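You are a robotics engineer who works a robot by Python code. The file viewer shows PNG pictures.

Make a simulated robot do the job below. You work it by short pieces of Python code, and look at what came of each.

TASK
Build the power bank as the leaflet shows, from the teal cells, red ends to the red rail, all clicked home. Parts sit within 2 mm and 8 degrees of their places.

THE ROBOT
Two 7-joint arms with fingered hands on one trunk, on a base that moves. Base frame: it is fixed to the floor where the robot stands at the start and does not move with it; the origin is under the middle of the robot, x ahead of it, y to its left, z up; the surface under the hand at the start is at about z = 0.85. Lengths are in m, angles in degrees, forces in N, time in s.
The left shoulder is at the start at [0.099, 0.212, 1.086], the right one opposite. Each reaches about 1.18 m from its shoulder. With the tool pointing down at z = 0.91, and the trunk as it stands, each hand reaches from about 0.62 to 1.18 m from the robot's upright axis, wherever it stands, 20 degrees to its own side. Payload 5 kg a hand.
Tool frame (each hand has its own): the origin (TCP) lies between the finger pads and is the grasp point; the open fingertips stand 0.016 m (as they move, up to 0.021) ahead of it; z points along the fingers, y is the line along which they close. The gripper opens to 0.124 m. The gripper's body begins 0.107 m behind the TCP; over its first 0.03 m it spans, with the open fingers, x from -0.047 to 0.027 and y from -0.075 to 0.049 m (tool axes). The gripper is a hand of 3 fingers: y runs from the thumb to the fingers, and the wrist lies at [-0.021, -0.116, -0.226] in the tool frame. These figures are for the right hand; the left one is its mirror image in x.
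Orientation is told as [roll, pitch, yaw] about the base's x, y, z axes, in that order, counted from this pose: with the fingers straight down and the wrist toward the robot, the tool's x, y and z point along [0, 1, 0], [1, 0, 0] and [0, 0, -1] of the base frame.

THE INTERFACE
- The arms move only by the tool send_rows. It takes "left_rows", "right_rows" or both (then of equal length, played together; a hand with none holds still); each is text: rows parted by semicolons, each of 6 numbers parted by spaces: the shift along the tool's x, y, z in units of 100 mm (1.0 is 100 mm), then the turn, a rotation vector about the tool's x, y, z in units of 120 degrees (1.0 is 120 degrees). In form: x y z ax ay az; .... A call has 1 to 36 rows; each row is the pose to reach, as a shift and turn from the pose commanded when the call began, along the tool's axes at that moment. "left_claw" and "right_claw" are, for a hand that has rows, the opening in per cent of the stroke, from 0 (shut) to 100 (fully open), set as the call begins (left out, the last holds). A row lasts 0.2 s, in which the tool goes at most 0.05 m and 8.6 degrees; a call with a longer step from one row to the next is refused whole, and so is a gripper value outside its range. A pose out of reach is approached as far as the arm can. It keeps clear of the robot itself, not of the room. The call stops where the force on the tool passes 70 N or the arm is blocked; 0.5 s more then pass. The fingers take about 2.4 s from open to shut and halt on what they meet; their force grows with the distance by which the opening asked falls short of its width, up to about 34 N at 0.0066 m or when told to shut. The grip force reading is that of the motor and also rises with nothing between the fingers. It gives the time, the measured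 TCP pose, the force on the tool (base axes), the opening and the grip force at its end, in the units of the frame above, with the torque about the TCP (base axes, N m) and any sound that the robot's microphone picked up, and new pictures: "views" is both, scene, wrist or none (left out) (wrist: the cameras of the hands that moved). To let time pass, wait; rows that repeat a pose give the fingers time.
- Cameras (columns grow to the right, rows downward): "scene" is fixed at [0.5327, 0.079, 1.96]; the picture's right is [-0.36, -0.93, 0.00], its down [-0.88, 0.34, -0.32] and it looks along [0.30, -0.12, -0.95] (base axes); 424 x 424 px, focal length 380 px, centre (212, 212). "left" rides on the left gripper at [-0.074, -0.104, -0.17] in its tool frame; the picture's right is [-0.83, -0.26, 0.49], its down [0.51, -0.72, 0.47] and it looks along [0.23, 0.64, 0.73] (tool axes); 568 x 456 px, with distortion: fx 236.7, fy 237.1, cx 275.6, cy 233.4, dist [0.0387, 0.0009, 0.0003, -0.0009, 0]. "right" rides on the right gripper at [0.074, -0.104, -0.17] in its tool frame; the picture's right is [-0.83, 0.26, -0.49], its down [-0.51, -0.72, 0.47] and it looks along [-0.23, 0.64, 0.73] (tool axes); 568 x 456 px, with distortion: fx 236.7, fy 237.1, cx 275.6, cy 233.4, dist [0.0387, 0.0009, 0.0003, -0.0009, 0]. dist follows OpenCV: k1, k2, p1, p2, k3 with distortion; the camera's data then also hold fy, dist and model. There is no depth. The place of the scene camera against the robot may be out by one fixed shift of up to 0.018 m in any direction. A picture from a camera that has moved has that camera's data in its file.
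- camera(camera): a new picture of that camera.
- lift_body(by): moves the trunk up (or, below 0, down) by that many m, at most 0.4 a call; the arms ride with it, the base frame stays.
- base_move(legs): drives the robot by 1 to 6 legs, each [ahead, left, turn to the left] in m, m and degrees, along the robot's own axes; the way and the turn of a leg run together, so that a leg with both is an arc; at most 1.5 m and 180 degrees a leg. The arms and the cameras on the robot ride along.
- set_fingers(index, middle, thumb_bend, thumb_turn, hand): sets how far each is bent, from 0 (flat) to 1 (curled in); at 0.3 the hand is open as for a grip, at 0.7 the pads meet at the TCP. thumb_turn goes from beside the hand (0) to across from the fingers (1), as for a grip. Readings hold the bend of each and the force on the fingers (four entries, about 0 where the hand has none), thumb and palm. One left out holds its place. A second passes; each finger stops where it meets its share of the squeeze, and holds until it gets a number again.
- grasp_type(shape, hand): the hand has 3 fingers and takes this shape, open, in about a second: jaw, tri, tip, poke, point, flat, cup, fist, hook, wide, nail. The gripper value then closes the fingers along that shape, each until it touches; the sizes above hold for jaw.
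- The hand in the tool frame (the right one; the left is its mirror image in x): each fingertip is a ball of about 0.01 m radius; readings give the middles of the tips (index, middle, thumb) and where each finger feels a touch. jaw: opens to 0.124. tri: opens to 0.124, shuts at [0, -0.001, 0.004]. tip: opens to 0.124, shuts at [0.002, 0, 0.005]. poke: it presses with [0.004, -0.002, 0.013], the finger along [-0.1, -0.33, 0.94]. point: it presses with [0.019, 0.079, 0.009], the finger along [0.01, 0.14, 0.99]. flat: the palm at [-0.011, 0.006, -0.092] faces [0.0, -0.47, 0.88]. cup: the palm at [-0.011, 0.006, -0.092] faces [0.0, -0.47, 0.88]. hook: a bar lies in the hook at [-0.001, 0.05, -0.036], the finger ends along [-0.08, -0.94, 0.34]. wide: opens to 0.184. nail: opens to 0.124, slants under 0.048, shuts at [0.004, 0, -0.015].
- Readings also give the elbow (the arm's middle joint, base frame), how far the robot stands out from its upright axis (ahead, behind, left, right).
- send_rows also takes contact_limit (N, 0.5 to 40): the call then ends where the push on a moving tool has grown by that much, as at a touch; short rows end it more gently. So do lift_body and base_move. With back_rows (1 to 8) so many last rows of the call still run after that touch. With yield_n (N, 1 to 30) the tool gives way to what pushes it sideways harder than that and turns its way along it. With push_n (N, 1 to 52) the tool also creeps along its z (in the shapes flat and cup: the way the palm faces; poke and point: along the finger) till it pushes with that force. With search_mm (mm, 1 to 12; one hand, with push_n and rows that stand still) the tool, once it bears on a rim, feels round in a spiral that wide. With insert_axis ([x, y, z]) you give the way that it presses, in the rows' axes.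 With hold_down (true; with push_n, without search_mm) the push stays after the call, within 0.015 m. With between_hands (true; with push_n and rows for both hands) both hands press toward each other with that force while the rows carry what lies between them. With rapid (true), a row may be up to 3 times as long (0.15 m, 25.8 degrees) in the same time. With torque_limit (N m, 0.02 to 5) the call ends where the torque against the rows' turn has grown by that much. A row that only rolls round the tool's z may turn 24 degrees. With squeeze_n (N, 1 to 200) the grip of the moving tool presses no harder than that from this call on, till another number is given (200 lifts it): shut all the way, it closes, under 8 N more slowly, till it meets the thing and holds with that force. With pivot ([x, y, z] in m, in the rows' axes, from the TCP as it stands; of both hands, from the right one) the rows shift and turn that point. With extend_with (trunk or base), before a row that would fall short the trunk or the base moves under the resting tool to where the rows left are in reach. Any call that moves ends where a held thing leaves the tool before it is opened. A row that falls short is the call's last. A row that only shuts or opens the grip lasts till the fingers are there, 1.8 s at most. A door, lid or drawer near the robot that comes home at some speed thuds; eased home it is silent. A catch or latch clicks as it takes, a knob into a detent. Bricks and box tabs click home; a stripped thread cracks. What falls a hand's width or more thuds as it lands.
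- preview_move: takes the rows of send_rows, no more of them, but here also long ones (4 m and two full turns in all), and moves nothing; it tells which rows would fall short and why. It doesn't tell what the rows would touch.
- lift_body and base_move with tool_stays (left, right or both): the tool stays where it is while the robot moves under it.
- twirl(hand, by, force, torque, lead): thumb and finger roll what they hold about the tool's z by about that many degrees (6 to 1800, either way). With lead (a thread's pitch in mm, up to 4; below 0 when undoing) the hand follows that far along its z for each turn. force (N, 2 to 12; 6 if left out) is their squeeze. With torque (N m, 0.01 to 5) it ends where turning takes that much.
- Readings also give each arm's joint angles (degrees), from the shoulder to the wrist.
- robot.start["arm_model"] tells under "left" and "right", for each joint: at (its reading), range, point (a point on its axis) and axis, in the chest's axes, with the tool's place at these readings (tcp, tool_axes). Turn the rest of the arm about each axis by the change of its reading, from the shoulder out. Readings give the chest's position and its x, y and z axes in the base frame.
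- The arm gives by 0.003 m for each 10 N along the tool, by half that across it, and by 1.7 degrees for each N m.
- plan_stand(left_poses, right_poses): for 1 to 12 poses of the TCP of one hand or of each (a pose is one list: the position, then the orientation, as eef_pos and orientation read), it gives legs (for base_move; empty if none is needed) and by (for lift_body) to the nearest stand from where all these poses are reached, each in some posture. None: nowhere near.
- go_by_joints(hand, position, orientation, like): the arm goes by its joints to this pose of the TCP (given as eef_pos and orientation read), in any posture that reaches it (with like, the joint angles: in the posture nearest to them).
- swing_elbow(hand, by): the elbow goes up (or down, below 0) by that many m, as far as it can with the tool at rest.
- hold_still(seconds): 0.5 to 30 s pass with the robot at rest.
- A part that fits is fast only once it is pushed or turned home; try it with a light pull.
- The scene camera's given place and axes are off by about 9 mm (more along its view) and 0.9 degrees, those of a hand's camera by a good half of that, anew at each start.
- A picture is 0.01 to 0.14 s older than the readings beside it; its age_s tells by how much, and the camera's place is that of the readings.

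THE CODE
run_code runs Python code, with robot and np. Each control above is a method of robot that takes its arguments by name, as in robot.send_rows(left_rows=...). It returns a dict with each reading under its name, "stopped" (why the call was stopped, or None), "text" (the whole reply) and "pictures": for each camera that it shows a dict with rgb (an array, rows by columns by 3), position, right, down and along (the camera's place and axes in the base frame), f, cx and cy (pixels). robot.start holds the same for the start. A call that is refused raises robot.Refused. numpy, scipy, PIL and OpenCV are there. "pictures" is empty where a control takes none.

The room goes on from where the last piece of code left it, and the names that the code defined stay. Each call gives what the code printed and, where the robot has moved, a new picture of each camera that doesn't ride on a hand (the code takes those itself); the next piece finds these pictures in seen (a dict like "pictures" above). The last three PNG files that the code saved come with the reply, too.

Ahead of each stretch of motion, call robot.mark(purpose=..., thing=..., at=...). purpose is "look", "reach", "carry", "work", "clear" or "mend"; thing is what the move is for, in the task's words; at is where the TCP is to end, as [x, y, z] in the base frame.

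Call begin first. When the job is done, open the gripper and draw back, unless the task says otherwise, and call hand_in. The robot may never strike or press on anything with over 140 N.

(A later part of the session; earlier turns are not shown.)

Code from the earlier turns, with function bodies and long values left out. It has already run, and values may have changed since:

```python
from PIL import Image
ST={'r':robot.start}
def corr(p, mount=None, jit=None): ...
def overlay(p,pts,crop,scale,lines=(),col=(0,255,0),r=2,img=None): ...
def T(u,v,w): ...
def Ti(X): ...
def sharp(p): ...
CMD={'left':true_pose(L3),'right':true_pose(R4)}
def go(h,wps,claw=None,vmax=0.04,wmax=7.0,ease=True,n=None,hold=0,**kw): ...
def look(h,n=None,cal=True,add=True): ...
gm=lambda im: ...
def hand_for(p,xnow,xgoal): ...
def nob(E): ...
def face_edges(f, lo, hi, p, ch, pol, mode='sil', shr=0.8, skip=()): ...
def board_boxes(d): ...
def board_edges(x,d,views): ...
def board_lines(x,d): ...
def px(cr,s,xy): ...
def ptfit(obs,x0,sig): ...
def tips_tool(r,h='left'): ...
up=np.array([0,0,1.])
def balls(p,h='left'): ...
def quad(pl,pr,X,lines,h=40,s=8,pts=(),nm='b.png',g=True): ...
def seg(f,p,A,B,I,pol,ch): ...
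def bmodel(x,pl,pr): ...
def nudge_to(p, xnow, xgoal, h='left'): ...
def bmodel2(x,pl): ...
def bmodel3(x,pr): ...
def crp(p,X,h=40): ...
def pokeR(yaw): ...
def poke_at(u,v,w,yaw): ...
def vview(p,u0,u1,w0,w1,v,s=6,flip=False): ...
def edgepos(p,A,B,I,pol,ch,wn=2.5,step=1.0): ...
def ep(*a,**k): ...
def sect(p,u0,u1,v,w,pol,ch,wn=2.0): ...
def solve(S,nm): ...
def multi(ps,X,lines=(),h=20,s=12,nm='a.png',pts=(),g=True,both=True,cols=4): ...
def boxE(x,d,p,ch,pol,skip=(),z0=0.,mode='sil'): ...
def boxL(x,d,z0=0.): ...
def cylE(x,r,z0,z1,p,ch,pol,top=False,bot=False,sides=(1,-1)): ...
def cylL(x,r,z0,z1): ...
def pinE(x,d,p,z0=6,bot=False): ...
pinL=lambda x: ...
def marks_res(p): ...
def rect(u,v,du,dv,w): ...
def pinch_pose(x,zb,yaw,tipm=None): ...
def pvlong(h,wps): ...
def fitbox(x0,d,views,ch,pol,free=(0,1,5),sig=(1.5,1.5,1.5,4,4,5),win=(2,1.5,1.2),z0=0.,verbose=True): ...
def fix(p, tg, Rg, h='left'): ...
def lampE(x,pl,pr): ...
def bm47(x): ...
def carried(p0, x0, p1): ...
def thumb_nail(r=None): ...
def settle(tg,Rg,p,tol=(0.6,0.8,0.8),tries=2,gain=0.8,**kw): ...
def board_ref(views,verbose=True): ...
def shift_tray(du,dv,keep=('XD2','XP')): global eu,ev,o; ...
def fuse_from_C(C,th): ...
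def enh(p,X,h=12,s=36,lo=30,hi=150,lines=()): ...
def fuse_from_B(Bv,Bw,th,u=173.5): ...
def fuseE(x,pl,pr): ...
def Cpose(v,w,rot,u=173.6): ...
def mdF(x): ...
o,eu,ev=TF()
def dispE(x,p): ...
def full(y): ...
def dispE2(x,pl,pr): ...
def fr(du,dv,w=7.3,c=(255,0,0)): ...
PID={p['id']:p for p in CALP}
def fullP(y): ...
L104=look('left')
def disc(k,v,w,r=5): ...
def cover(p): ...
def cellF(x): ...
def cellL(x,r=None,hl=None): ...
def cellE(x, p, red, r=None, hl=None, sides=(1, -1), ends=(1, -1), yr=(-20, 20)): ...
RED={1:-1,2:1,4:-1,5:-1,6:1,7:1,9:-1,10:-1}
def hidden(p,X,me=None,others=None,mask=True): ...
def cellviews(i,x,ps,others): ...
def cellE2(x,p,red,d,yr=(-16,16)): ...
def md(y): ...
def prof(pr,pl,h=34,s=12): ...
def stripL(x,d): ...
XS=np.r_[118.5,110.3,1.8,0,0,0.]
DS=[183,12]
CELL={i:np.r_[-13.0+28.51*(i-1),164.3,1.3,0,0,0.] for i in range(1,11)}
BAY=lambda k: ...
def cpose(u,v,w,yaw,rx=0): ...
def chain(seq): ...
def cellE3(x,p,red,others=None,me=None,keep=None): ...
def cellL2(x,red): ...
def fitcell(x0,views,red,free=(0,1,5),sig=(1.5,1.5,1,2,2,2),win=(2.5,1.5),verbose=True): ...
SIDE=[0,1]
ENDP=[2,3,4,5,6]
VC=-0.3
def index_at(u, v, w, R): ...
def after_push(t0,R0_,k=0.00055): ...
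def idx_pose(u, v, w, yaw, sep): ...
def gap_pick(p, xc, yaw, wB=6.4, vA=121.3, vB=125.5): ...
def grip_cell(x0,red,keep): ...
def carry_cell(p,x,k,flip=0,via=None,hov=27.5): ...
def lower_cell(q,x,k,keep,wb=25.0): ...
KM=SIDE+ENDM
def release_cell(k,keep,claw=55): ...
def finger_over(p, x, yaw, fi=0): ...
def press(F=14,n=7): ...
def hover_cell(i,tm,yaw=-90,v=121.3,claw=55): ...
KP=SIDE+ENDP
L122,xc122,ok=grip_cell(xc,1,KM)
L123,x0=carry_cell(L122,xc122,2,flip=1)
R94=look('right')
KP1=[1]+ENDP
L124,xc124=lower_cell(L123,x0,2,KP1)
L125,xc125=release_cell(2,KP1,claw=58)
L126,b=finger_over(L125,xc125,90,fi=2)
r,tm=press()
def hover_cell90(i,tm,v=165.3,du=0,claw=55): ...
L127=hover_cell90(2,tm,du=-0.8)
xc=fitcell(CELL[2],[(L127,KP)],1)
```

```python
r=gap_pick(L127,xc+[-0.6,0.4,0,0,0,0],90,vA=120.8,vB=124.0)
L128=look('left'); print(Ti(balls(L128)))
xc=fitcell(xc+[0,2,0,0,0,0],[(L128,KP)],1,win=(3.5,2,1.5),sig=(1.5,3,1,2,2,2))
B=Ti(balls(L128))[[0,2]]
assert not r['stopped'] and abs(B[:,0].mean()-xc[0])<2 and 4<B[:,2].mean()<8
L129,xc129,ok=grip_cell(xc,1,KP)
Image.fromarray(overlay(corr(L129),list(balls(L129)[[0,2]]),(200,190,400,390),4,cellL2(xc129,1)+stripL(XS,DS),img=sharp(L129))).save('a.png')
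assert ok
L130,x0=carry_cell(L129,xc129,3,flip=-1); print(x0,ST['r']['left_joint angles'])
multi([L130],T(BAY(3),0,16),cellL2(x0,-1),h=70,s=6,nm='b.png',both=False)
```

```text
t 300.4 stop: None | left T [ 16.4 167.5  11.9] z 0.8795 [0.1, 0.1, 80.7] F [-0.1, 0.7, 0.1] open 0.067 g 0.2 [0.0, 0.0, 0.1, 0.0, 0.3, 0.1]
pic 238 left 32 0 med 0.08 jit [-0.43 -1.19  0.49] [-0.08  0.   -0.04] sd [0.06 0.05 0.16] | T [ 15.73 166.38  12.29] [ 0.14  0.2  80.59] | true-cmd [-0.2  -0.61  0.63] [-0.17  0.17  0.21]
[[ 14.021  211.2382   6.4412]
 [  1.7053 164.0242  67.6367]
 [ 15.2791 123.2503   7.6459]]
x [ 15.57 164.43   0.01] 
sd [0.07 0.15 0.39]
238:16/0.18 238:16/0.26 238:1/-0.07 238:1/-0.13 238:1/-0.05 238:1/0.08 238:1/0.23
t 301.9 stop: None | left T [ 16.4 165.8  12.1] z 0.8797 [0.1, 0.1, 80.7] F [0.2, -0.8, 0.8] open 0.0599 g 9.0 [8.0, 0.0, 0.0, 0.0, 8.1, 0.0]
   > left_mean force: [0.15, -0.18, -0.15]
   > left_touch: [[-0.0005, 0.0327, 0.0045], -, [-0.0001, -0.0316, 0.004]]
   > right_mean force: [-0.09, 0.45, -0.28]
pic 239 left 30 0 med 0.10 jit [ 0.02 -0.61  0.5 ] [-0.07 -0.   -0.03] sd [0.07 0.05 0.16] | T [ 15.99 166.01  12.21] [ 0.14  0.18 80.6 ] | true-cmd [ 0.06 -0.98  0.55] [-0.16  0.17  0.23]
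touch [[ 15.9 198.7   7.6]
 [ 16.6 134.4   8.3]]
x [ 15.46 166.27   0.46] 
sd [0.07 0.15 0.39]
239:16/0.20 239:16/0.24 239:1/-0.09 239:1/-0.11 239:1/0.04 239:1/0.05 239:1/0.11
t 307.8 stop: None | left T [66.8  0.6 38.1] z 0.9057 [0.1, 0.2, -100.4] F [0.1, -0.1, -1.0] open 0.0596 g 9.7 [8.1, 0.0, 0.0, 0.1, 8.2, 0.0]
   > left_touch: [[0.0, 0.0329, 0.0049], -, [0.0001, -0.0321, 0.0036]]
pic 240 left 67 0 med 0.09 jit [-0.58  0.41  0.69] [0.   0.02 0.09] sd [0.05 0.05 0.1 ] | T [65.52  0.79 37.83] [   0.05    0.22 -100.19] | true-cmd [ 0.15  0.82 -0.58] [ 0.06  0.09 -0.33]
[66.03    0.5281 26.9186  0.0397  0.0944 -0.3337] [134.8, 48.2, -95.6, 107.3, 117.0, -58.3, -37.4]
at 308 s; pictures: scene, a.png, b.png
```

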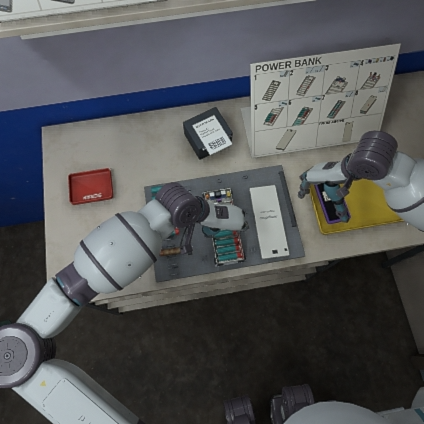

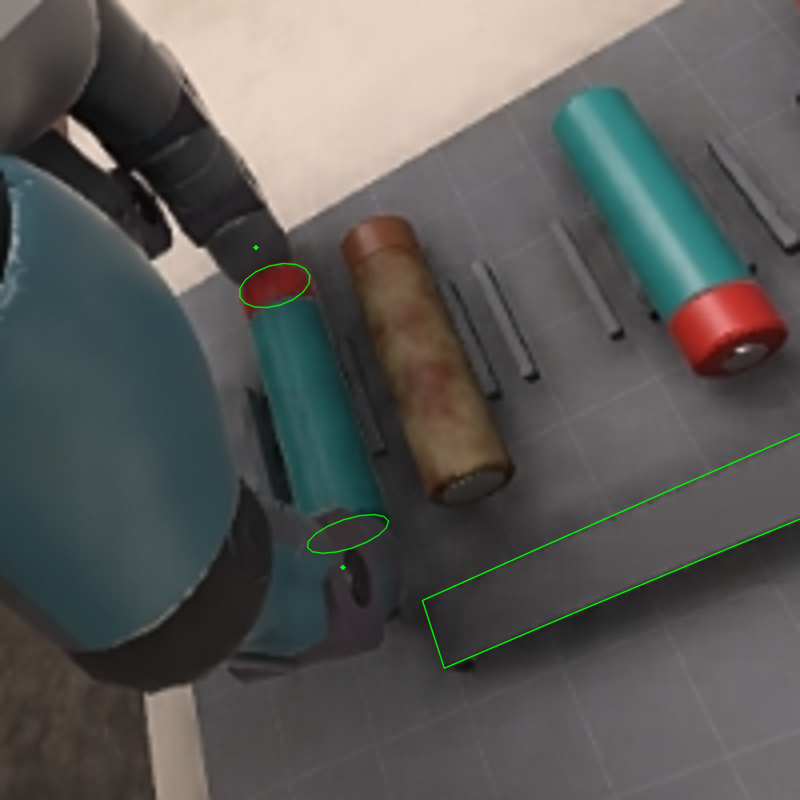

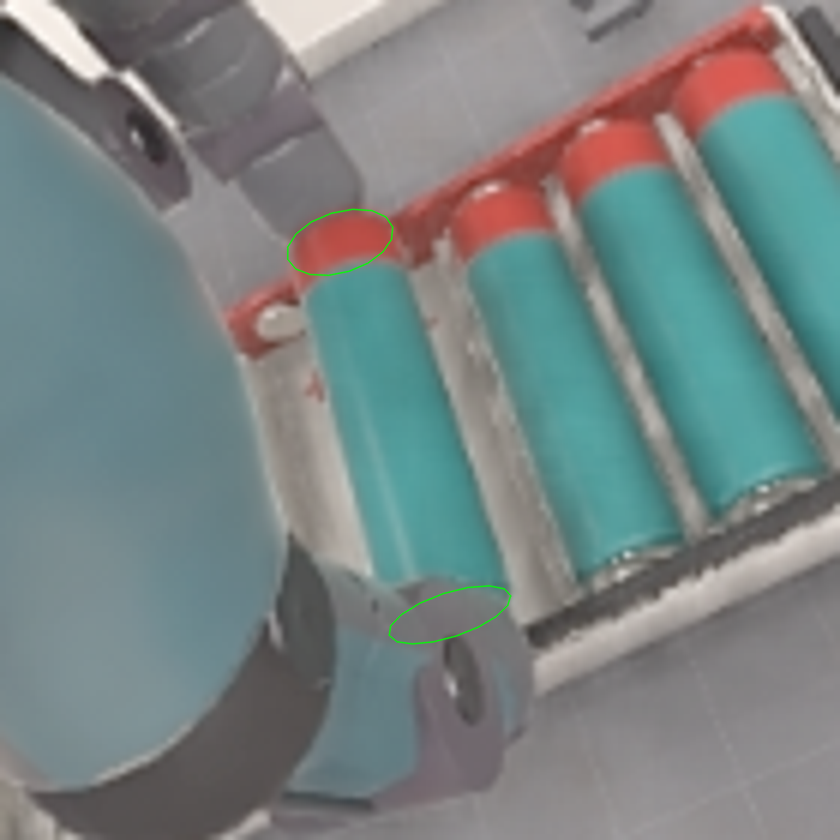

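```python
def lower_cell(q,x,k,keep,wb=25.0):
    x=fitcell(x,[(q,keep)],-1,verbose=False); B=Ti(balls(q))[[0,2]]; dz=wb-B[:,2].mean()
    t1,R1=nudge_to(q,x,np.r_[BAY(k),VC,x[2]+dz,x[3],x[4],0])
    r=go('left',[(t1+up*0.004,R1,0.004),(t1,R1,0.003)],contact_limit=4.5)
    p=look('left'); x1=fitcell(carried(q,x,p),[(p,[n for n in keep if n<2])],-1,free=(0,5),verbose=False); print('cell',np.round(x1,2),'want',round(BAY(k),1),'balls',np.round(Ti(balls(p))[[0,2]],1))
    return p,x1
def place_cell(q,x0,k,yaw):
    keep=KM if yaw<0 else KP1
    assert abs(x0[0]-BAY(k))<3.5 and abs(x0[1]-VC)<3.5 and ST['r']['left_opening']>0.058
    p,x=lower_cell(q,x0,k,keep)
    assert abs(x[0]-BAY(k))<1.5 and abs(x[1]-VC)<1.3 and x[2]<22
    p2,x2=release_cell(k,keep,claw=57)
    multi([p,p2],T(BAY(k),0,16),cellL2(x2,-1),h=60,s=6,nm='b.png',both=False)
    assert abs(x2[0]-BAY(k))<1.5 and abs(x2[5])<2
    p3,b=finger_over(p2,x2,yaw,fi=0 if yaw<0 else 2)
    assert abs(b[0]-x2[0])<2
    return press()
r,tm=place_cell(L130,x0,3,-90)
```

```text
t 309.1 stop: None | left T [64.  -1.4 28.8] z 0.8964 [0.1, 0.2, -100.4] F [0.1, -0.1, 0.1] open 0.0596 g 9.1 [8.3, 0.1, 0.0, 0.1, 8.3, 0.0]
   > left_touch: [[0.0005, 0.033, 0.0053], -, [0.0011, -0.0331, 0.0041]]
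pic 241 left 67 1 med 0.13 jit [0.21 0.57 0.98] [0.03 0.03 0.13] sd [0.05 0.04 0.1 ] | T [64.54 -0.88 29.6 ] [   0.08    0.24 -100.16] | true-cmd [-0.97  0.47 -0.98] [ 0.07  0.05 -0.46]
cell [65.52 -0.65 18.69  0.06  0.06 -1.19] want 65.9 balls [[ 64.7 -42.2  23.6]
 [ 67.2  38.6  24.9]]
t 310.8 stop: None | left T [64.  -1.4 28.9] z 0.8965 [0.1, 0.2, -100.4] F [-0.1, 0.0, 0.1] open 0.0709 g 0.1 [0.0, 0.1, 0.0, 0.1, 0.1, 0.0]
   > left_mean force: [0.17, -0.21, -0.07]
   > right_mean force: [-0.03, -0.12, 0.11]
pic 242 left 65 1 med 0.13 jit [0.22 0.58 1.06] [0.03 0.01 0.14] sd [0.05 0.04 0.1 ] | T [64.57 -0.82 29.79] [   0.11    0.24 -100.15] | true-cmd [-0.94  0.53 -0.79] [ 0.07  0.02 -0.45]
x [66.01 -0.65  0.05] 
sd [0.07 0.17 0.4 ]
242:16/0.17 242:16/0.18 242:1/0.18 242:1/0.12 242:1/-0.05 242:1/-0.29 -
t 312.3 stop: None | left T [65.4 46.7 46.4] z 0.914 [0.1, 0.2, -99.7] F [0.3, 0.6, -0.1] open 0.0709 g 0.0 [0.0, 0.0, 0.1, 0.0, 0.0, 0.1]
pic 243 left 66 1 med 0.08 jit [0.47 0.54 0.84] [-0.02  0.04  0.  ] sd [0.06 0.05 0.14] | T [65.79 47.07 46.73] [  0.05   0.18 -99.67] | true-cmd [ 0.75 -0.12  0.73] [ 0.17 -0.08 -0.05]
finger [67.   0.4 40.9]
t 314.2 stop: None | left T [64.5 46.5 32.8] z 0.9004 [0.3, -0.8, -99.7] F [0.2, 0.4, 11.3] open 0.0711 g 0.0 [11.1, 0.0, 0.1, 0.1, 0.0, 0.0]
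   > left_mean force: [-0.38, 1.01, 7.39]
   > left_touch: [[-0.0006, 0.0492, 0.0163], -, -]
   > right_mean force: [0.01, 0.1, 0.19]
   > heard: snap
at 314 s; pictures: scene, b.png
```

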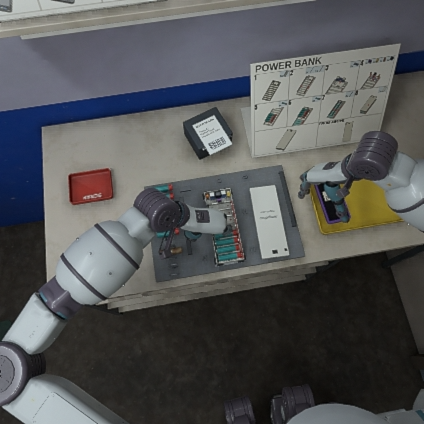

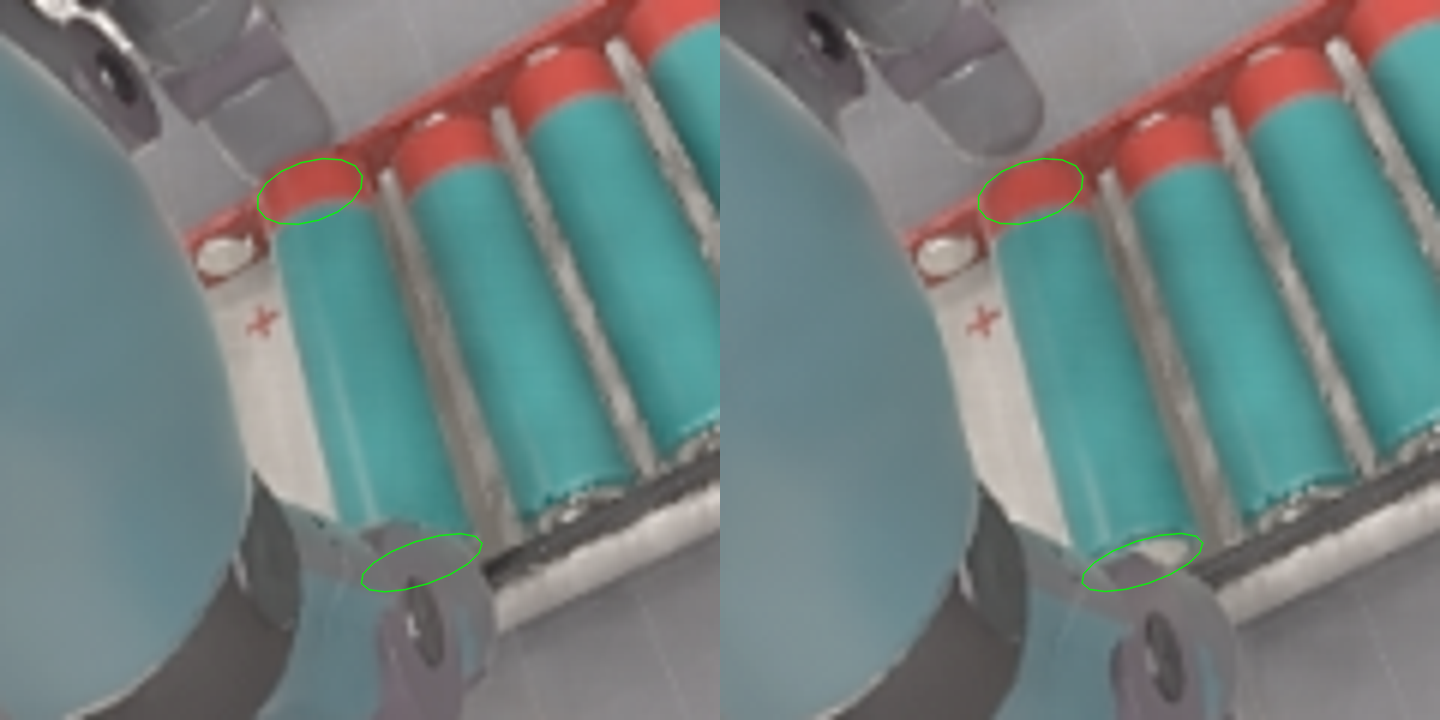

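```python
def pick_cell(i,tm):
    p=hover_cell(i,tm); red=RED[i]
    x=fitcell(CELL[i],[(p,KM)],red,verbose=False); print(x)
    assert np.all(np.abs(x[:2]-CELL[i][:2])<1.5)
    r=gap_pick(p,x,-90)
    q=look('left'); B=Ti(balls(q))[[0,2]]
    x=fitcell(x+[0,3.5,0,0,0,0],[(q,KM)],red,win=(3.5,2,1.5),sig=(1.5,3,1,2,2,2),verbose=False); print(np.round(B,1),np.round(x,2))
    Image.fromarray(overlay(corr(q),list(balls(q)[[0,2]]),(200,190,380,390),4,cellL2(x,red)+stripL(XS,DS),img=sharp(q))).save('a.png')
    assert not r['stopped'] and abs(B[:,0].mean()-x[0])<2 and 4<B[:,2].mean()<8.2
    g,xg,ok=grip_cell(x,red,KM); assert ok
    return g,xg
g,xg=pick_cell(5,tm)
q,x0=carry_cell(g,xg,4); print(x0)
r,tm=place_cell(q,x0,4,-90)
```

```text
t 316.3 stop: None | left T [100.5 166.3  30.3] z 0.8979 [0.1, 0.2, -99.7] F [0.8, -0.5, 0.0] open 0.0675 g 0.0 [0.0, 0.0, 0.1, 0.1, 0.1, 0.1]
pic 244 left 50 0 med 0.06 jit [0.16 0.76 0.91] [0.06 0.19 0.04] sd [0.08 0.12 0.21] | T [100.91 167.27  31.44] [ -0.07   0.29 -99.68] | true-cmd [0.8  0.63 1.44] [ 0.3   0.02 -0.06]
[[101.4 123.1  24.8]
 [114.4 169.9  88. ]
 [100.3 211.3  27.7]]
[101.2734 164.5532   1.3      0.       0.       0.1113]
t 317.9 stop: None | left T [101.1 169.9  11.3] z 0.8789 [0.1, 0.2, -99.7] F [-0.3, -0.6, 0.2] open 0.0679 g 0.1 [0.2, 0.0, 0.0, 0.0, 0.1, 0.0]
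pic 245 left 46 1 med 0.06 jit [0.52 0.17 0.51] [0.03 0.04 0.02] sd [0.06 0.11 0.21] | T [100.71 170.04  11.15] [  0.06   0.22 -99.71] | true-cmd [-0.62  0.12 -0.45] [ 0.21 -0.09 -0.08]
[[101.2 125.9   4.6]
 [100.2 214.1   7.3]] [101.43 168.52   1.3    0.     0.     0.01]
t 319.6 stop: None | left T [101.  170.   11.1] z 0.8787 [0.1, 0.2, -99.7] F [0.5, -0.2, 0.0] open 0.0598 g 9.0 [8.2, 0.1, 0.0, 0.0, 8.2, 0.0]
   > left_mean force: [0.08, -0.03, -0.16]
   > left_touch: [[0.0, 0.0331, 0.0057], -, [0.0003, -0.0314, 0.0041]]
   > right_mean force: [0.15, -0.28, -0.03]
pic 246 left 44 1 med 0.05 jit [0.48 0.09 0.45] [0.02 0.05 0.02] sd [0.05 0.11 0.2 ] | T [100.63 170.01  10.92] [  0.05   0.21 -99.7 ] | true-cmd [-0.7   0.1  -0.68] [ 0.2  -0.09 -0.08]
touch [[101.1 136.9   5.1]
 [100.5 201.4   6.9]]
x [101.24 170.11   0.19] 
sd [0.06 0.15 0.35]
246:16/0.05 246:16/0.05 246:1/-0.03 246:1/-0.02 246:1/-0.03 246:1/0.02 246:1/0.11
t 322.3 stop: None | left T [89.4 -1.7 37.4] z 0.905 [-0.1, 0.0, -99.7] F [0.5, -0.6, -1.4] open 0.0599 g 9.6 [8.3, 0.0, 0.1, 0.0, 8.3, 0.0]
   > left_touch: [[-0.0002, 0.0335, 0.0053], -, [0.0001, -0.0315, 0.0031]]
pic 247 left 70 0 med 0.10 jit [-0.32  1.23  0.68] [-0.03  0.02  0.07] sd [0.05 0.05 0.08] | T [88.63 -0.63 38.73] [ -0.08  -0.04 -99.65] | true-cmd [ 1.14 -0.24  1.61] [-0.23  0.17  0.24]
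[89.2198 -0.5774 29.1095 -0.2531  0.1251  0.2399]
t 323.4 stop: None | left T [86.5 -0.6 29.8] z 0.8974 [-0.1, 0.0, -100.2] F [0.5, 0.2, -0.6] open 0.0599 g 9.0 [8.5, 0.0, 0.0, 0.0, 8.3, 0.0]
   > left_touch: [[0.0, 0.033, 0.0054], -, [-0.0004, -0.0317, 0.0042]]
pic 248 left 71 1 med 0.10 jit [0.77 0.39 0.56] [-0.01  0.    0.07] sd [0.05 0.04 0.08] | T [86.67 -0.15 29.94] [  -0.08   -0.08 -100.15] | true-cmd [0.28 0.04 1.45] [-0.26  0.19  0.07]
cell [87.22 -0.04 20.31 -0.29  0.13 -0.01] want 88.1 balls [[ 87.4 -42.   24.7]
 [ 86.9  39.6  25. ]]
t 325.1 stop: None | left T [86.4 -0.5 30. ] z 0.8976 [-0.1, 0.0, -100.2] F [0.2, -0.7, 0.1] open 0.0714 g 0.0 [0.0, 0.1, 0.0, 0.1, 0.0, 0.1]
   > left_mean force: [0.22, 0.18, -0.22]
   > right_mean force: [-0.11, -0.39, -0.25]
pic 249 left 71 1 med 0.13 jit [0.76 0.38 0.56] [-0.02 -0.01  0.08] sd [0.05 0.04 0.08] | T [86.61 -0.09 30.11] [  -0.07   -0.07 -100.13] | true-cmd [0.22 0.1  1.63] [-0.26  0.17  0.09]
x [88.2   0.07  0.38] 
sd [0.07 0.18 0.4 ]
249:16/0.16 249:16/0.19 249:1/-0.02 249:1/0.16 249:1/-0.11 249:1/-0.82 249:1/0.64
t 326.5 stop: None | left T [88.2 46.2 45.9] z 0.9135 [-0.1, -0.1, -99.6] F [-0.7, -1.0, 0.4] open 0.0711 g 0.1 [0.1, 0.0, 0.0, 0.0, 0.1, 0.0]
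pic 250 left 68 1 med 0.05 jit [0.23 0.45 0.26] [-0.04  0.06 -0.03] sd [0.06 0.05 0.11] | T [88.25 46.56 45.98] [ -0.11  -0.15 -99.68] | true-cmd [ 1.03 -1.53 -0.02] [-0.13  0.14 -0.05]
finger [89.4 -0.1 40.1]
t 328.2 stop: None | left T [87.7 46.2 34.4] z 0.902 [0.3, -0.9, -99.8] F [0.5, 1.2, 11.5] open 0.0718 g 0.1 [11.8, 0.0, 0.1, 0.0, 0.1, 0.0]
   > left_mean force: [-0.34, 0.36, 6.8]
   > left_touch: [[-0.0003, 0.0481, 0.0159], -, -]
   > right_mean force: [0.0, 0.09, 0.08]
   > heard: snap
at 328 s; pictures: scene, a.png, b.png
```

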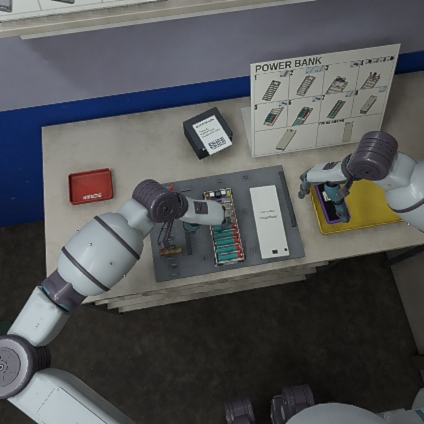

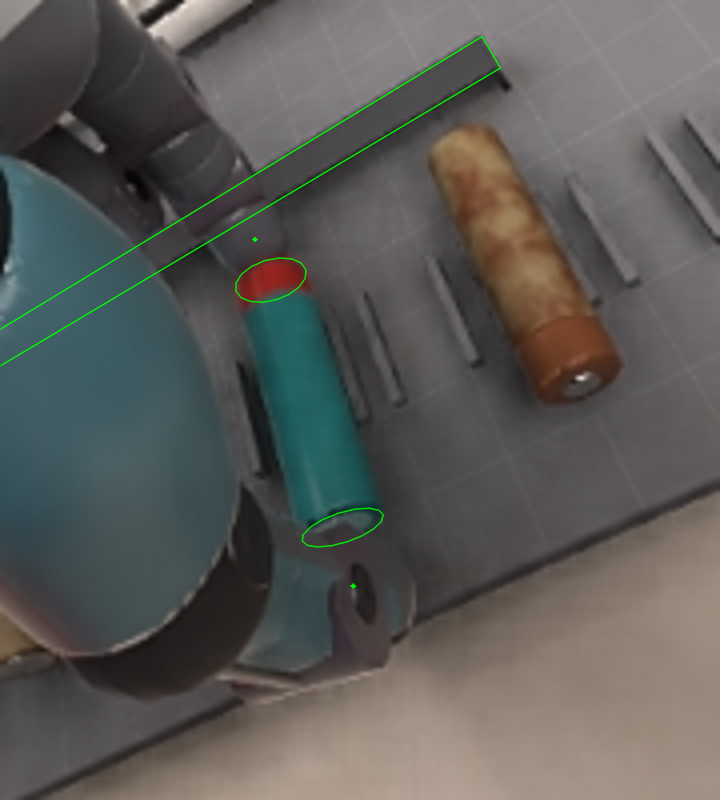

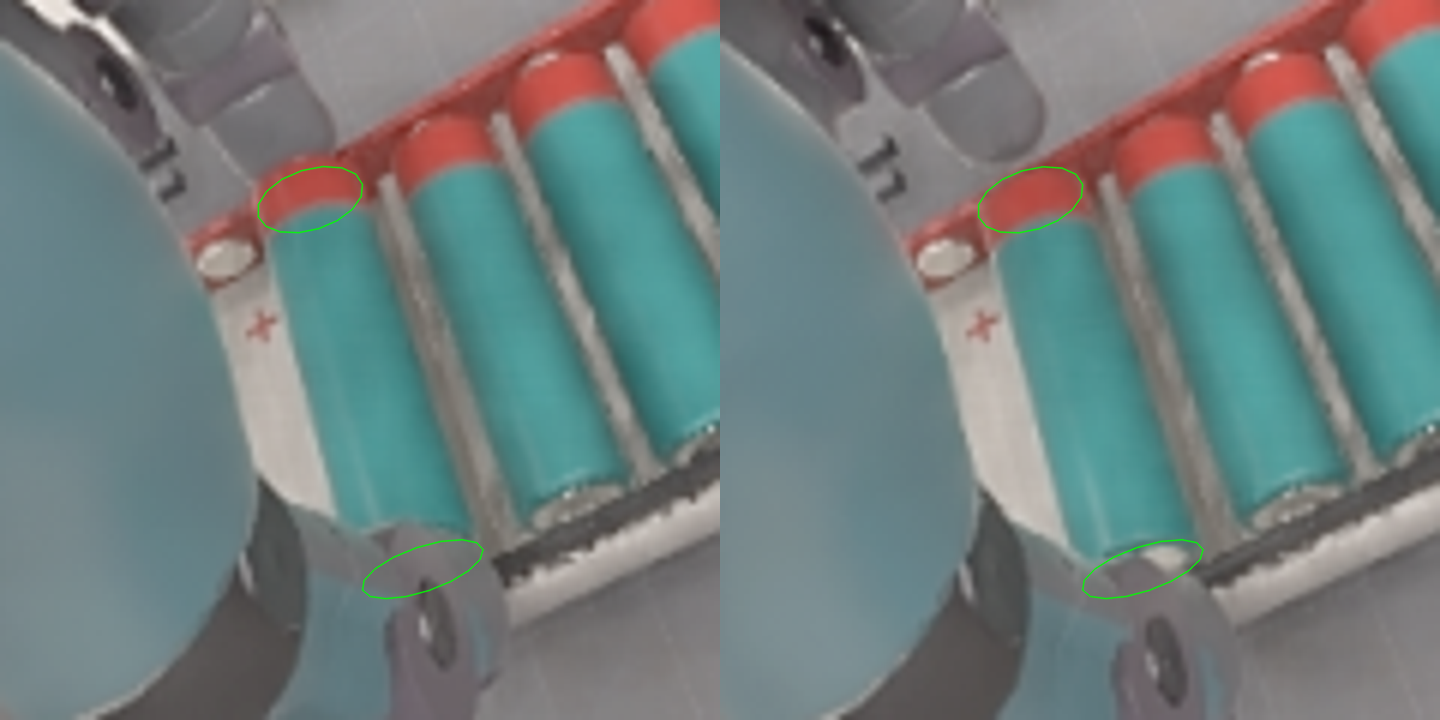

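```python
g,xg=pick_cell(9,tm)
q,x0=carry_cell(g,xg,5); print(x0)
r,tm=place_cell(q,x0,5,-90)
```

```text
t 330.3 stop: None | left T [215.7 165.8  27.7] z 0.8953 [-0.2, -0.1, -99.7] F [-0.4, 0.2, -0.9] open 0.0685 g 0.0 [0.1, 0.0, 0.0, 0.1, 0.0, 0.1]
pic 251 left 87 3 med 0.12 jit [-0.18  1.02  1.56] [-0.1   0.03  0.03] sd [0.06 0.08 0.17] | T [215.31 166.62  28.16] [ -0.18  -0.21 -99.66] | true-cmd [ 1.17 -0.02 -1.84] [-0.17  0.21 -0.04]
[[216.5 122.2  23.4]
 [229.5 169.5  84.3]
 [215.7 208.8  23.2]]
[215.1724 164.8359   1.3      0.       0.      -0.0545]
t 332.0 stop: None | left T [214.4 169.8  12.7] z 0.8803 [-0.1, -0.1, -99.7] F [0.0, -0.4, -0.4] open 0.0687 g 0.0 [0.1, 0.1, 0.1, 0.0, 0.1, 0.0]
pic 252 left 85 2 med 0.11 jit [-0.18  1.55  0.03] [-0.04 -0.08  0.03] sd [0.05 0.08 0.16] | T [214.24 170.53  11.93] [ -0.05  -0.15 -99.67] | true-cmd [-0.14  0.08  0.69] [-0.14  0.08 -0.05]
[[216.1 125.2   6.6]
 [214.7 212.7   7. ]] [215.45 168.82   1.3    0.     0.     0.06]
t 333.3 stop: None | left T [214.4 169.8  12.4] z 0.88 [-0.1, -0.1, -99.7] F [-0.5, 0.1, -0.5] open 0.0595 g 8.5 [8.5, 0.0, 0.0, 0.0, 8.4, 0.0]
   > left_mean force: [0.01, -0.24, -0.03]
   > left_touch: [[-0.0009, 0.0322, 0.0056], -, [0.0001, -0.0331, 0.0039]]
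   > right_mean force: [-0.29, -0.2, 0.33]
pic 253 left 83 3 med 0.11 jit [-0.18  1.51  0.04] [-0.03 -0.08  0.03] sd [0.05 0.08 0.17] | T [214.24 170.57  11.63] [ -0.06  -0.13 -99.66] | true-cmd [-0.14  0.13  0.38] [-0.12  0.08 -0.04]
touch [[213.8 138.3   6.1]
 [213.9 203.7   7.7]]
x [215.44 170.9    0.19] 
sd [0.07 0.15 0.37]
253:16/0.17 253:16/0.17 253:1/0.11 253:1/-0.08 253:1/-0.04 253:1/0.01 253:1/0.02
t 335.9 stop: None | left T [110.3  -1.   36.3] z 0.9039 [0.0, 0.2, -99.6] F [-0.7, 0.0, -0.4] open 0.0593 g 9.1 [8.6, 0.1, 0.0, 0.0, 8.5, 0.0]
   > left_touch: [[-0.0006, 0.0321, 0.0042], -, [-0.0003, -0.0335, 0.0045]]
pic 254 left 69 0 med 0.10 jit [0.2  0.34 1.02] [-0.05 -0.08  0.03] sd [0.06 0.05 0.07] | T [109.41  -0.79  36.79] [  0.06   0.22 -99.55] | true-cmd [ 0.31 -0.16 -1.04] [ 0.33 -0.18  0.3 ]
[110.6331  -0.3935  26.4654   0.3523  -0.1195   0.3006]
t 337.1 stop: None | left T [109.2  -1.1  29.8] z 0.8974 [0.1, 0.2, -100.1] F [0.2, -0.6, -0.1] open 0.0593 g 8.5 [8.5, 0.0, 0.1, 0.1, 8.5, 0.0]
   > left_touch: [[0.0004, 0.0323, 0.0039], -, [0.0007, -0.0327, 0.0037]]
pic 255 left 65 1 med 0.11 jit [0.53 0.13 0.95] [ 0.    0.05 -0.  ] sd [0.05 0.04 0.07] | T [109.72  -1.02  30.22] [   0.03    0.15 -100.06] | true-cmd [ 0.91 -0.55 -0.47] [ 0.26 -0.15  0.39]
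cell [110.96  -0.7   19.9    0.29  -0.09   0.51] want 110.3 balls [[110.2 -41.3  24.5]
 [109.2  38.2  26.6]]
t 338.7 stop: None | left T [109.2  -1.1  30. ] z 0.8976 [0.0, 0.2, -100.1] F [0.4, -0.3, 0.3] open 0.0719 g 0.1 [0.0, 0.1, 0.0, 0.1, 0.1, 0.0]
   > left_mean force: [0.0, -0.06, -0.17]
   > right_mean force: [0.09, -0.09, -0.09]
pic 256 left 66 1 med 0.11 jit [0.59 0.25 0.91] [-0.   -0.01  0.01] sd [0.05 0.05 0.08] | T [109.78  -0.89  30.34] [   0.04    0.15 -100.05] | true-cmd [ 0.97 -0.42 -0.35] [ 0.26 -0.15  0.4 ]
x [110.32  -0.33   0.02] 
sd [0.07 0.16 0.4 ]
256:16/0.20 256:16/0.22 256:1/-0.05 256:1/0.11 256:1/-0.08 256:1/-0.25 256:1/0.68
t 340.1 stop: None | left T [108.4  47.9  45.6] z 0.9132 [0.1, 0.2, -99.6] F [0.3, 0.6, -0.2] open 0.072 g 0.0 [0.0, 0.0, 0.0, 0.1, 0.1, 0.0]
pic 257 left 67 0 med 0.06 jit [-0.27  0.76 -0.05] [-0.05  0.01 -0.02] sd [0.07 0.05 0.09] | T [108.22  47.86  45.62] [  0.15   0.11 -99.58] | true-cmd [-1.11 -0.43 -0.38] [ 0.08 -0.17  0.04]
finger [109.3   1.   40.3]
t 341.7 stop: None | left T [108.7  47.1  32.7] z 0.9003 [0.4, -0.8, -99.7] F [-1.7, 0.4, 12.4] open 0.071 g 0.0 [12.3, 0.1, 0.1, 0.1, 0.1, 0.0]
   > left_mean force: [-0.92, 0.29, 5.98]
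   > left_touch: [[0.0003, 0.0484, 0.0143], -, -]
   > right_mean force: [-0.15, -0.14, 0.01]
   > heard: snap
at 342 s; pictures: scene, a.png, b.png
```

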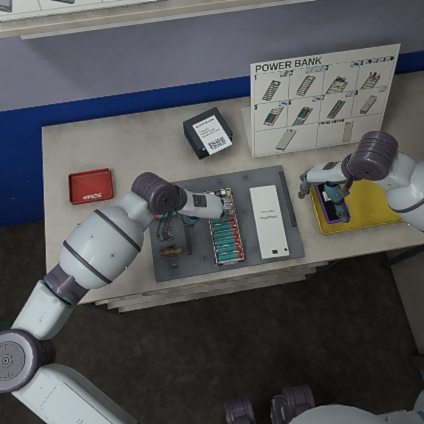

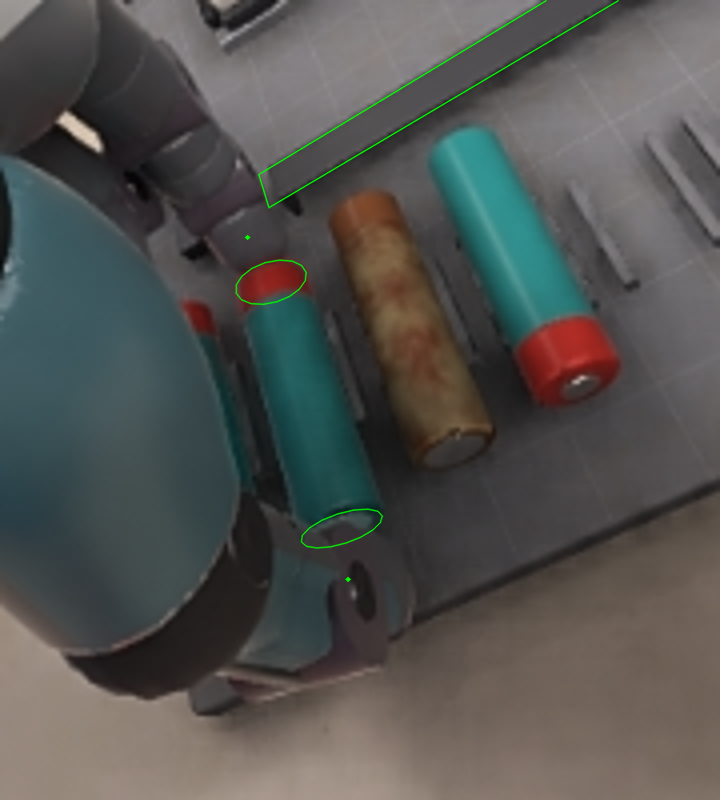

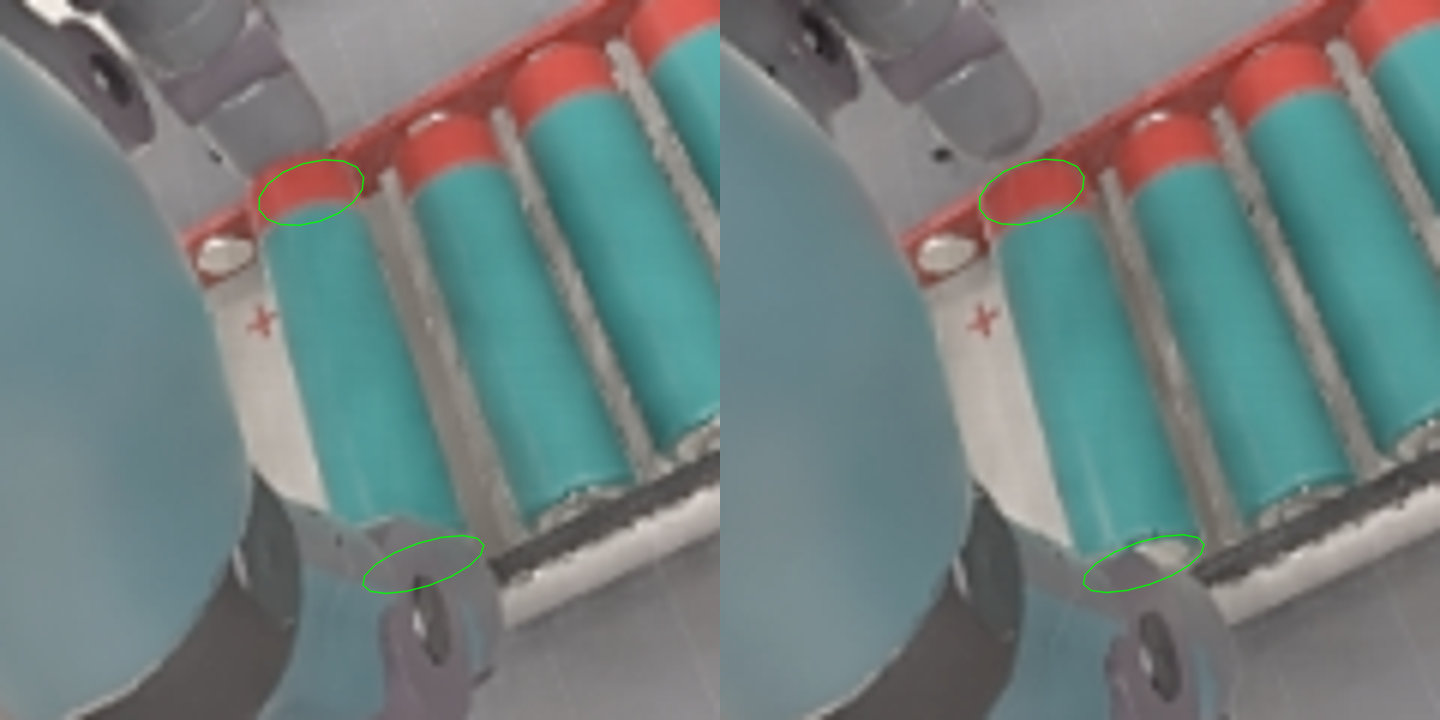

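```python
def pick_free(i,tm):
    p=hover_cell(i,tm,v=119.5); red=RED[i]
    x=fitcell(CELL[i],[(p,KM)],red,verbose=False); print(x)
    assert np.all(np.abs(x[:2]-CELL[i][:2])<1.5)
    r=gap_pick(p,x,-90,vA=120.0,vB=120.5)
    q=look('left'); B=Ti(balls(q))[[0,2]]
    x=fitcell(x,[(q,KM)],red,win=(3.5,2,1.5),sig=(1.5,3,1,2,2,2),verbose=False); print(np.round(B,1),np.round(x,2))
    Image.fromarray(overlay(corr(q),list(balls(q)[[0,2]]),(200,190,380,390),4,cellL2(x,red)+stripL(XS,DS),img=sharp(q))).save('a.png')
    assert not r['stopped'] and abs(B[:,0].mean()-x[0])<2 and 4<B[:,2].mean()<8.2
    g,xg,ok=grip_cell(x,red,KM); assert ok
    return g,xg
# the short plate beside cell 10
PL=np.r_[235,95,-4,0,0,0.]
Image.fromarray(np.hstack([overlay(corr(p_),[],crp(p_,T(235,95,-4),40),8,stripL(PL,[18,38])+[T(np.array([225,255.]),np.array([113,113.]),np.array([-4,-4.]))],img=gm(sharp(p_))) for p_ in (L104,L123,PID[102])])).save('c.png')
```

```text
at 342 s; pictures: c.png
```

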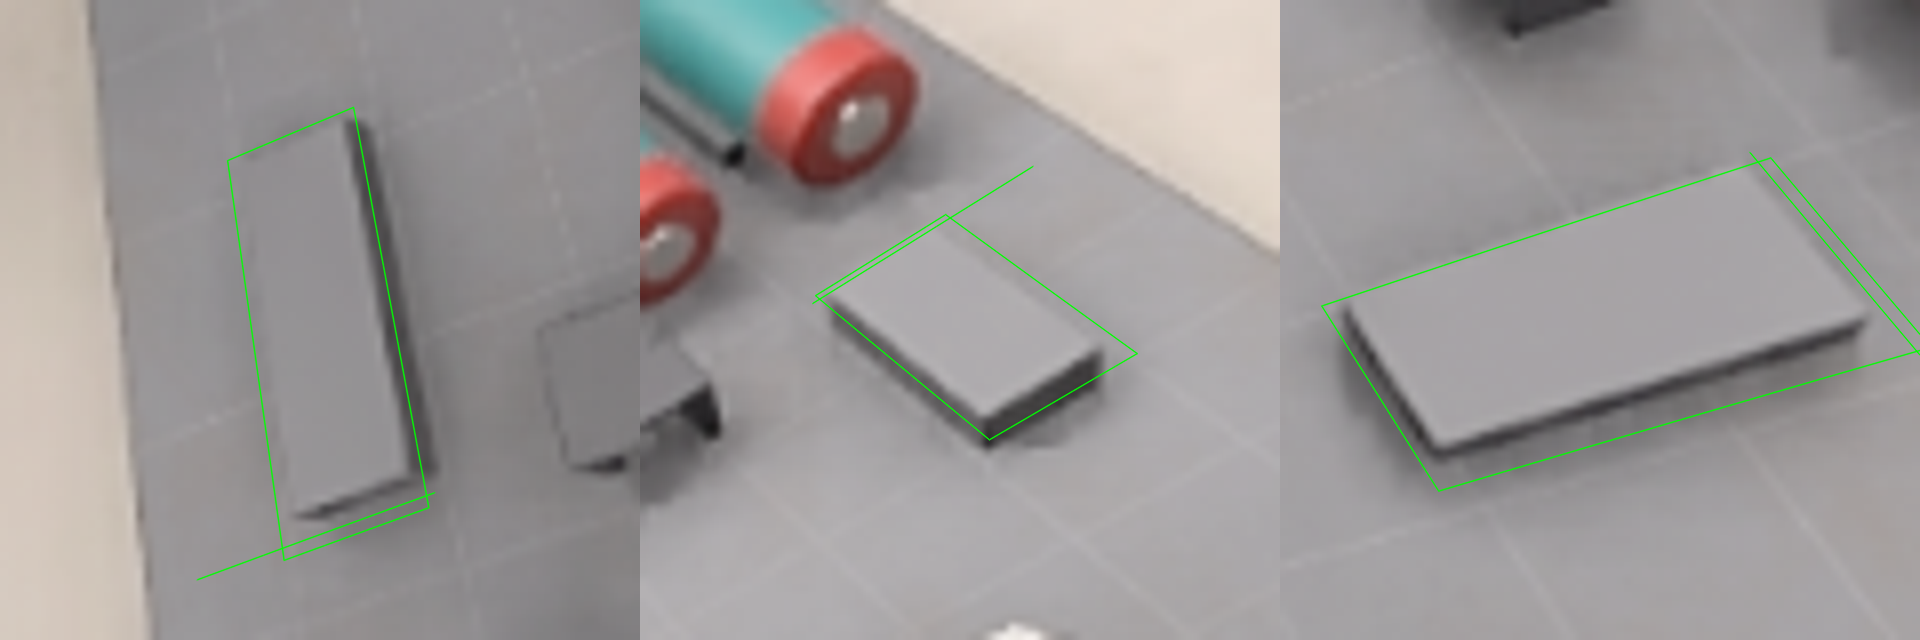

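```python
g,xg=pick_free(10,tm)
q,x0=carry_cell(g,xg,6); print(x0)
r,tm=place_cell(q,x0,6,-90)
```

```text
t 344.0 stop: None | left T [240.5 164.4  30.9] z 0.8985 [0.1, 0.2, -99.6] F [0.1, -0.2, -0.2] open 0.0673 g 0.1 [0.0, 0.0, 0.1, 0.0, 0.0, 0.1]
pic 258 left 105 2 med 0.11 jit [0.19 0.86 0.63] [-0.06  0.01 -0.01] sd [0.05 0.07 0.14] | T [240.57 165.01  31.82] [  0.09   0.1  -99.58] | true-cmd [-2.09  0.17  1.82] [ 0.08 -0.11  0.04]
[[241.4 119.1  26.3]
 [253.7 167.8  88.1]
 [240.3 207.9  26.5]]
[243.5174 164.8019   1.3      0.       0.       0.442 ]
t 345.5 stop: None | left T [243.4 166.   11.3] z 0.8789 [0.2, 0.2, -99.6] F [-0.5, 0.5, 1.0] open 0.0675 g 0.0 [0.2, 0.0, 0.1, 0.0, 0.0, 0.0]
pic 259 left 95 2 med 0.10 jit [-0.12  0.91  0.51] [-0.06  0.02  0.01] sd [0.05 0.07 0.14] | T [243.34 167.19  11.71] [  0.16   0.14 -99.57] | true-cmd [ 0.11  0.31 -0.09] [ 0.11 -0.18  0.05]
[[244.1 121.3   6.2]
 [243.1 210.1   6.4]] [243.45 165.06   1.3    0.     0.     0.33]
t 347.2 stop: None | left T [243.3 165.9  11.2] z 0.8788 [0.1, 0.2, -99.6] F [0.0, 0.2, -0.1] open 0.0598 g 9.1 [7.9, 0.0, 0.0, 0.0, 8.0, 0.1]
   > left_mean force: [-0.1, -0.09, 0.0]
   > left_touch: [[-0.0005, 0.0313, 0.0056], -, [0.0002, -0.0328, 0.0048]]
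   > right_mean force: [0.07, 0.16, -0.01]
pic 260 left 99 2 med 0.10 jit [-0.04  0.96  0.46] [-0.06 -0.02  0.02] sd [0.04 0.07 0.12] | T [243.31 167.21  11.55] [  0.16   0.15 -99.57] | true-cmd [ 0.08  0.32 -0.25] [ 0.12 -0.18  0.06]
touch [[243.3 135.9   5.9]
 [243.  200.    6.8]]
x [243.64 167.5    0.35] 
sd [0.07 0.15 0.38]
260:16/0.17 260:16/0.21 260:1/0.10 260:1/-0.04 260:1/-0.01 260:1/-0.07 260:1/0.03
t 349.8 stop: None | left T [132.   -0.1  37.2] z 0.9048 [0.1, -0.1, -100.1] F [0.4, 0.4, 0.3] open 0.0598 g 8.7 [8.0, 0.0, 0.0, 0.1, 8.0, 0.0]
   > left_touch: [[-0.0003, 0.0314, 0.004], -, [0.0001, -0.0331, 0.0036]]
pic 261 left 67 0 med 0.10 jit [-0.26  0.24  0.64] [-0.07 -0.03  0.07] sd [0.06 0.05 0.08] | T [132.09  -0.07  38.04] [  0.15  -0.18 -99.98] | true-cmd [-0.08  0.52  0.29] [-0.32  0.06 -0.07]
[132.4216   0.1652  27.7885  -0.3273  -0.0017  -0.0652]
t 351.0 stop: None | left T [132.4  -2.8  31. ] z 0.8986 [0.1, -0.2, -100.2] F [-0.4, 0.7, -0.9] open 0.0598 g 9.1 [7.9, 0.1, 0.1, 0.0, 8.0, 0.1]
   > left_touch: [[-0.0006, 0.0319, 0.005], -, [-0.0005, -0.0328, 0.0036]]
pic 262 left 63 0 med 0.11 jit [-0.02  1.19  0.21] [-0.05 -0.06  0.05] sd [0.06 0.05 0.08] | T [132.02  -0.98  30.59] [   0.15   -0.2  -100.03] | true-cmd [-0.02  0.08  0.33] [-0.34  0.07 -0.4 ]
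cell [132.64  -0.75  20.34  -0.35   0.    -0.04] want 132.5 balls [[133.3 -41.3  24.4]
 [132.4  38.5  25.7]]
t 352.6 stop: None | left T [132.4  -2.6  30.7] z 0.8983 [0.1, -0.2, -100.1] F [0.5, -0.1, -0.5] open 0.0702 g 0.1 [0.0, 0.0, 0.0, 0.0, 0.0, 0.1]
   > left_mean force: [-0.14, -0.22, 0.02]
   > right_mean force: [0.21, 0.01, -0.19]
pic 263 left 62 1 med 0.10 jit [0.02 1.16 0.21] [-0.03 -0.03  0.01] sd [0.06 0.05 0.09] | T [132.09  -0.84  30.28] [   0.12   -0.18 -100.03] | true-cmd [0.05 0.23 0.03] [-0.32  0.09 -0.39]
x [132.62  -0.41  -0.01] 
sd [0.07 0.17 0.4 ]
263:16/0.18 263:16/0.22 263:1/0.10 263:1/0.03 263:1/-0.08 263:1/-0.50 263:1/0.64
t 354.0 stop: None | left T [130.4  47.7  46.3] z 0.9139 [0.2, 0.3, -99.6] F [0.5, 0.0, 0.4] open 0.0703 g 0.0 [0.0, 0.0, 0.1, 0.0, 0.0, 0.0]
pic 264 left 64 0 med 0.08 jit [0.52 0.06 0.39] [-0.07 -0.05  0.06] sd [0.08 0.06 0.1 ] | T [131.41  47.15  45.94] [  0.24   0.23 -99.55] | true-cmd [-0.23 -0.84 -0.06] [ 0.19 -0.28  0.08]
finger [133.1   0.6  39.8]
t 355.8 stop: None | left T [129.8  47.3  34. ] z 0.9016 [0.5, -0.7, -99.6] F [-0.4, 2.3, 12.2] open 0.0708 g 0.1 [13.4, 0.0, 0.1, 0.0, 0.0, 0.0]
   > left_mean force: [-0.41, 0.81, 6.95]
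   > left_touch: [[0.0012, 0.0485, 0.0157], -, -]
   > right_mean force: [-0.19, -0.18, 0.03]
   > heard: snap
at 356 s; pictures: scene, a.png, b.png
```

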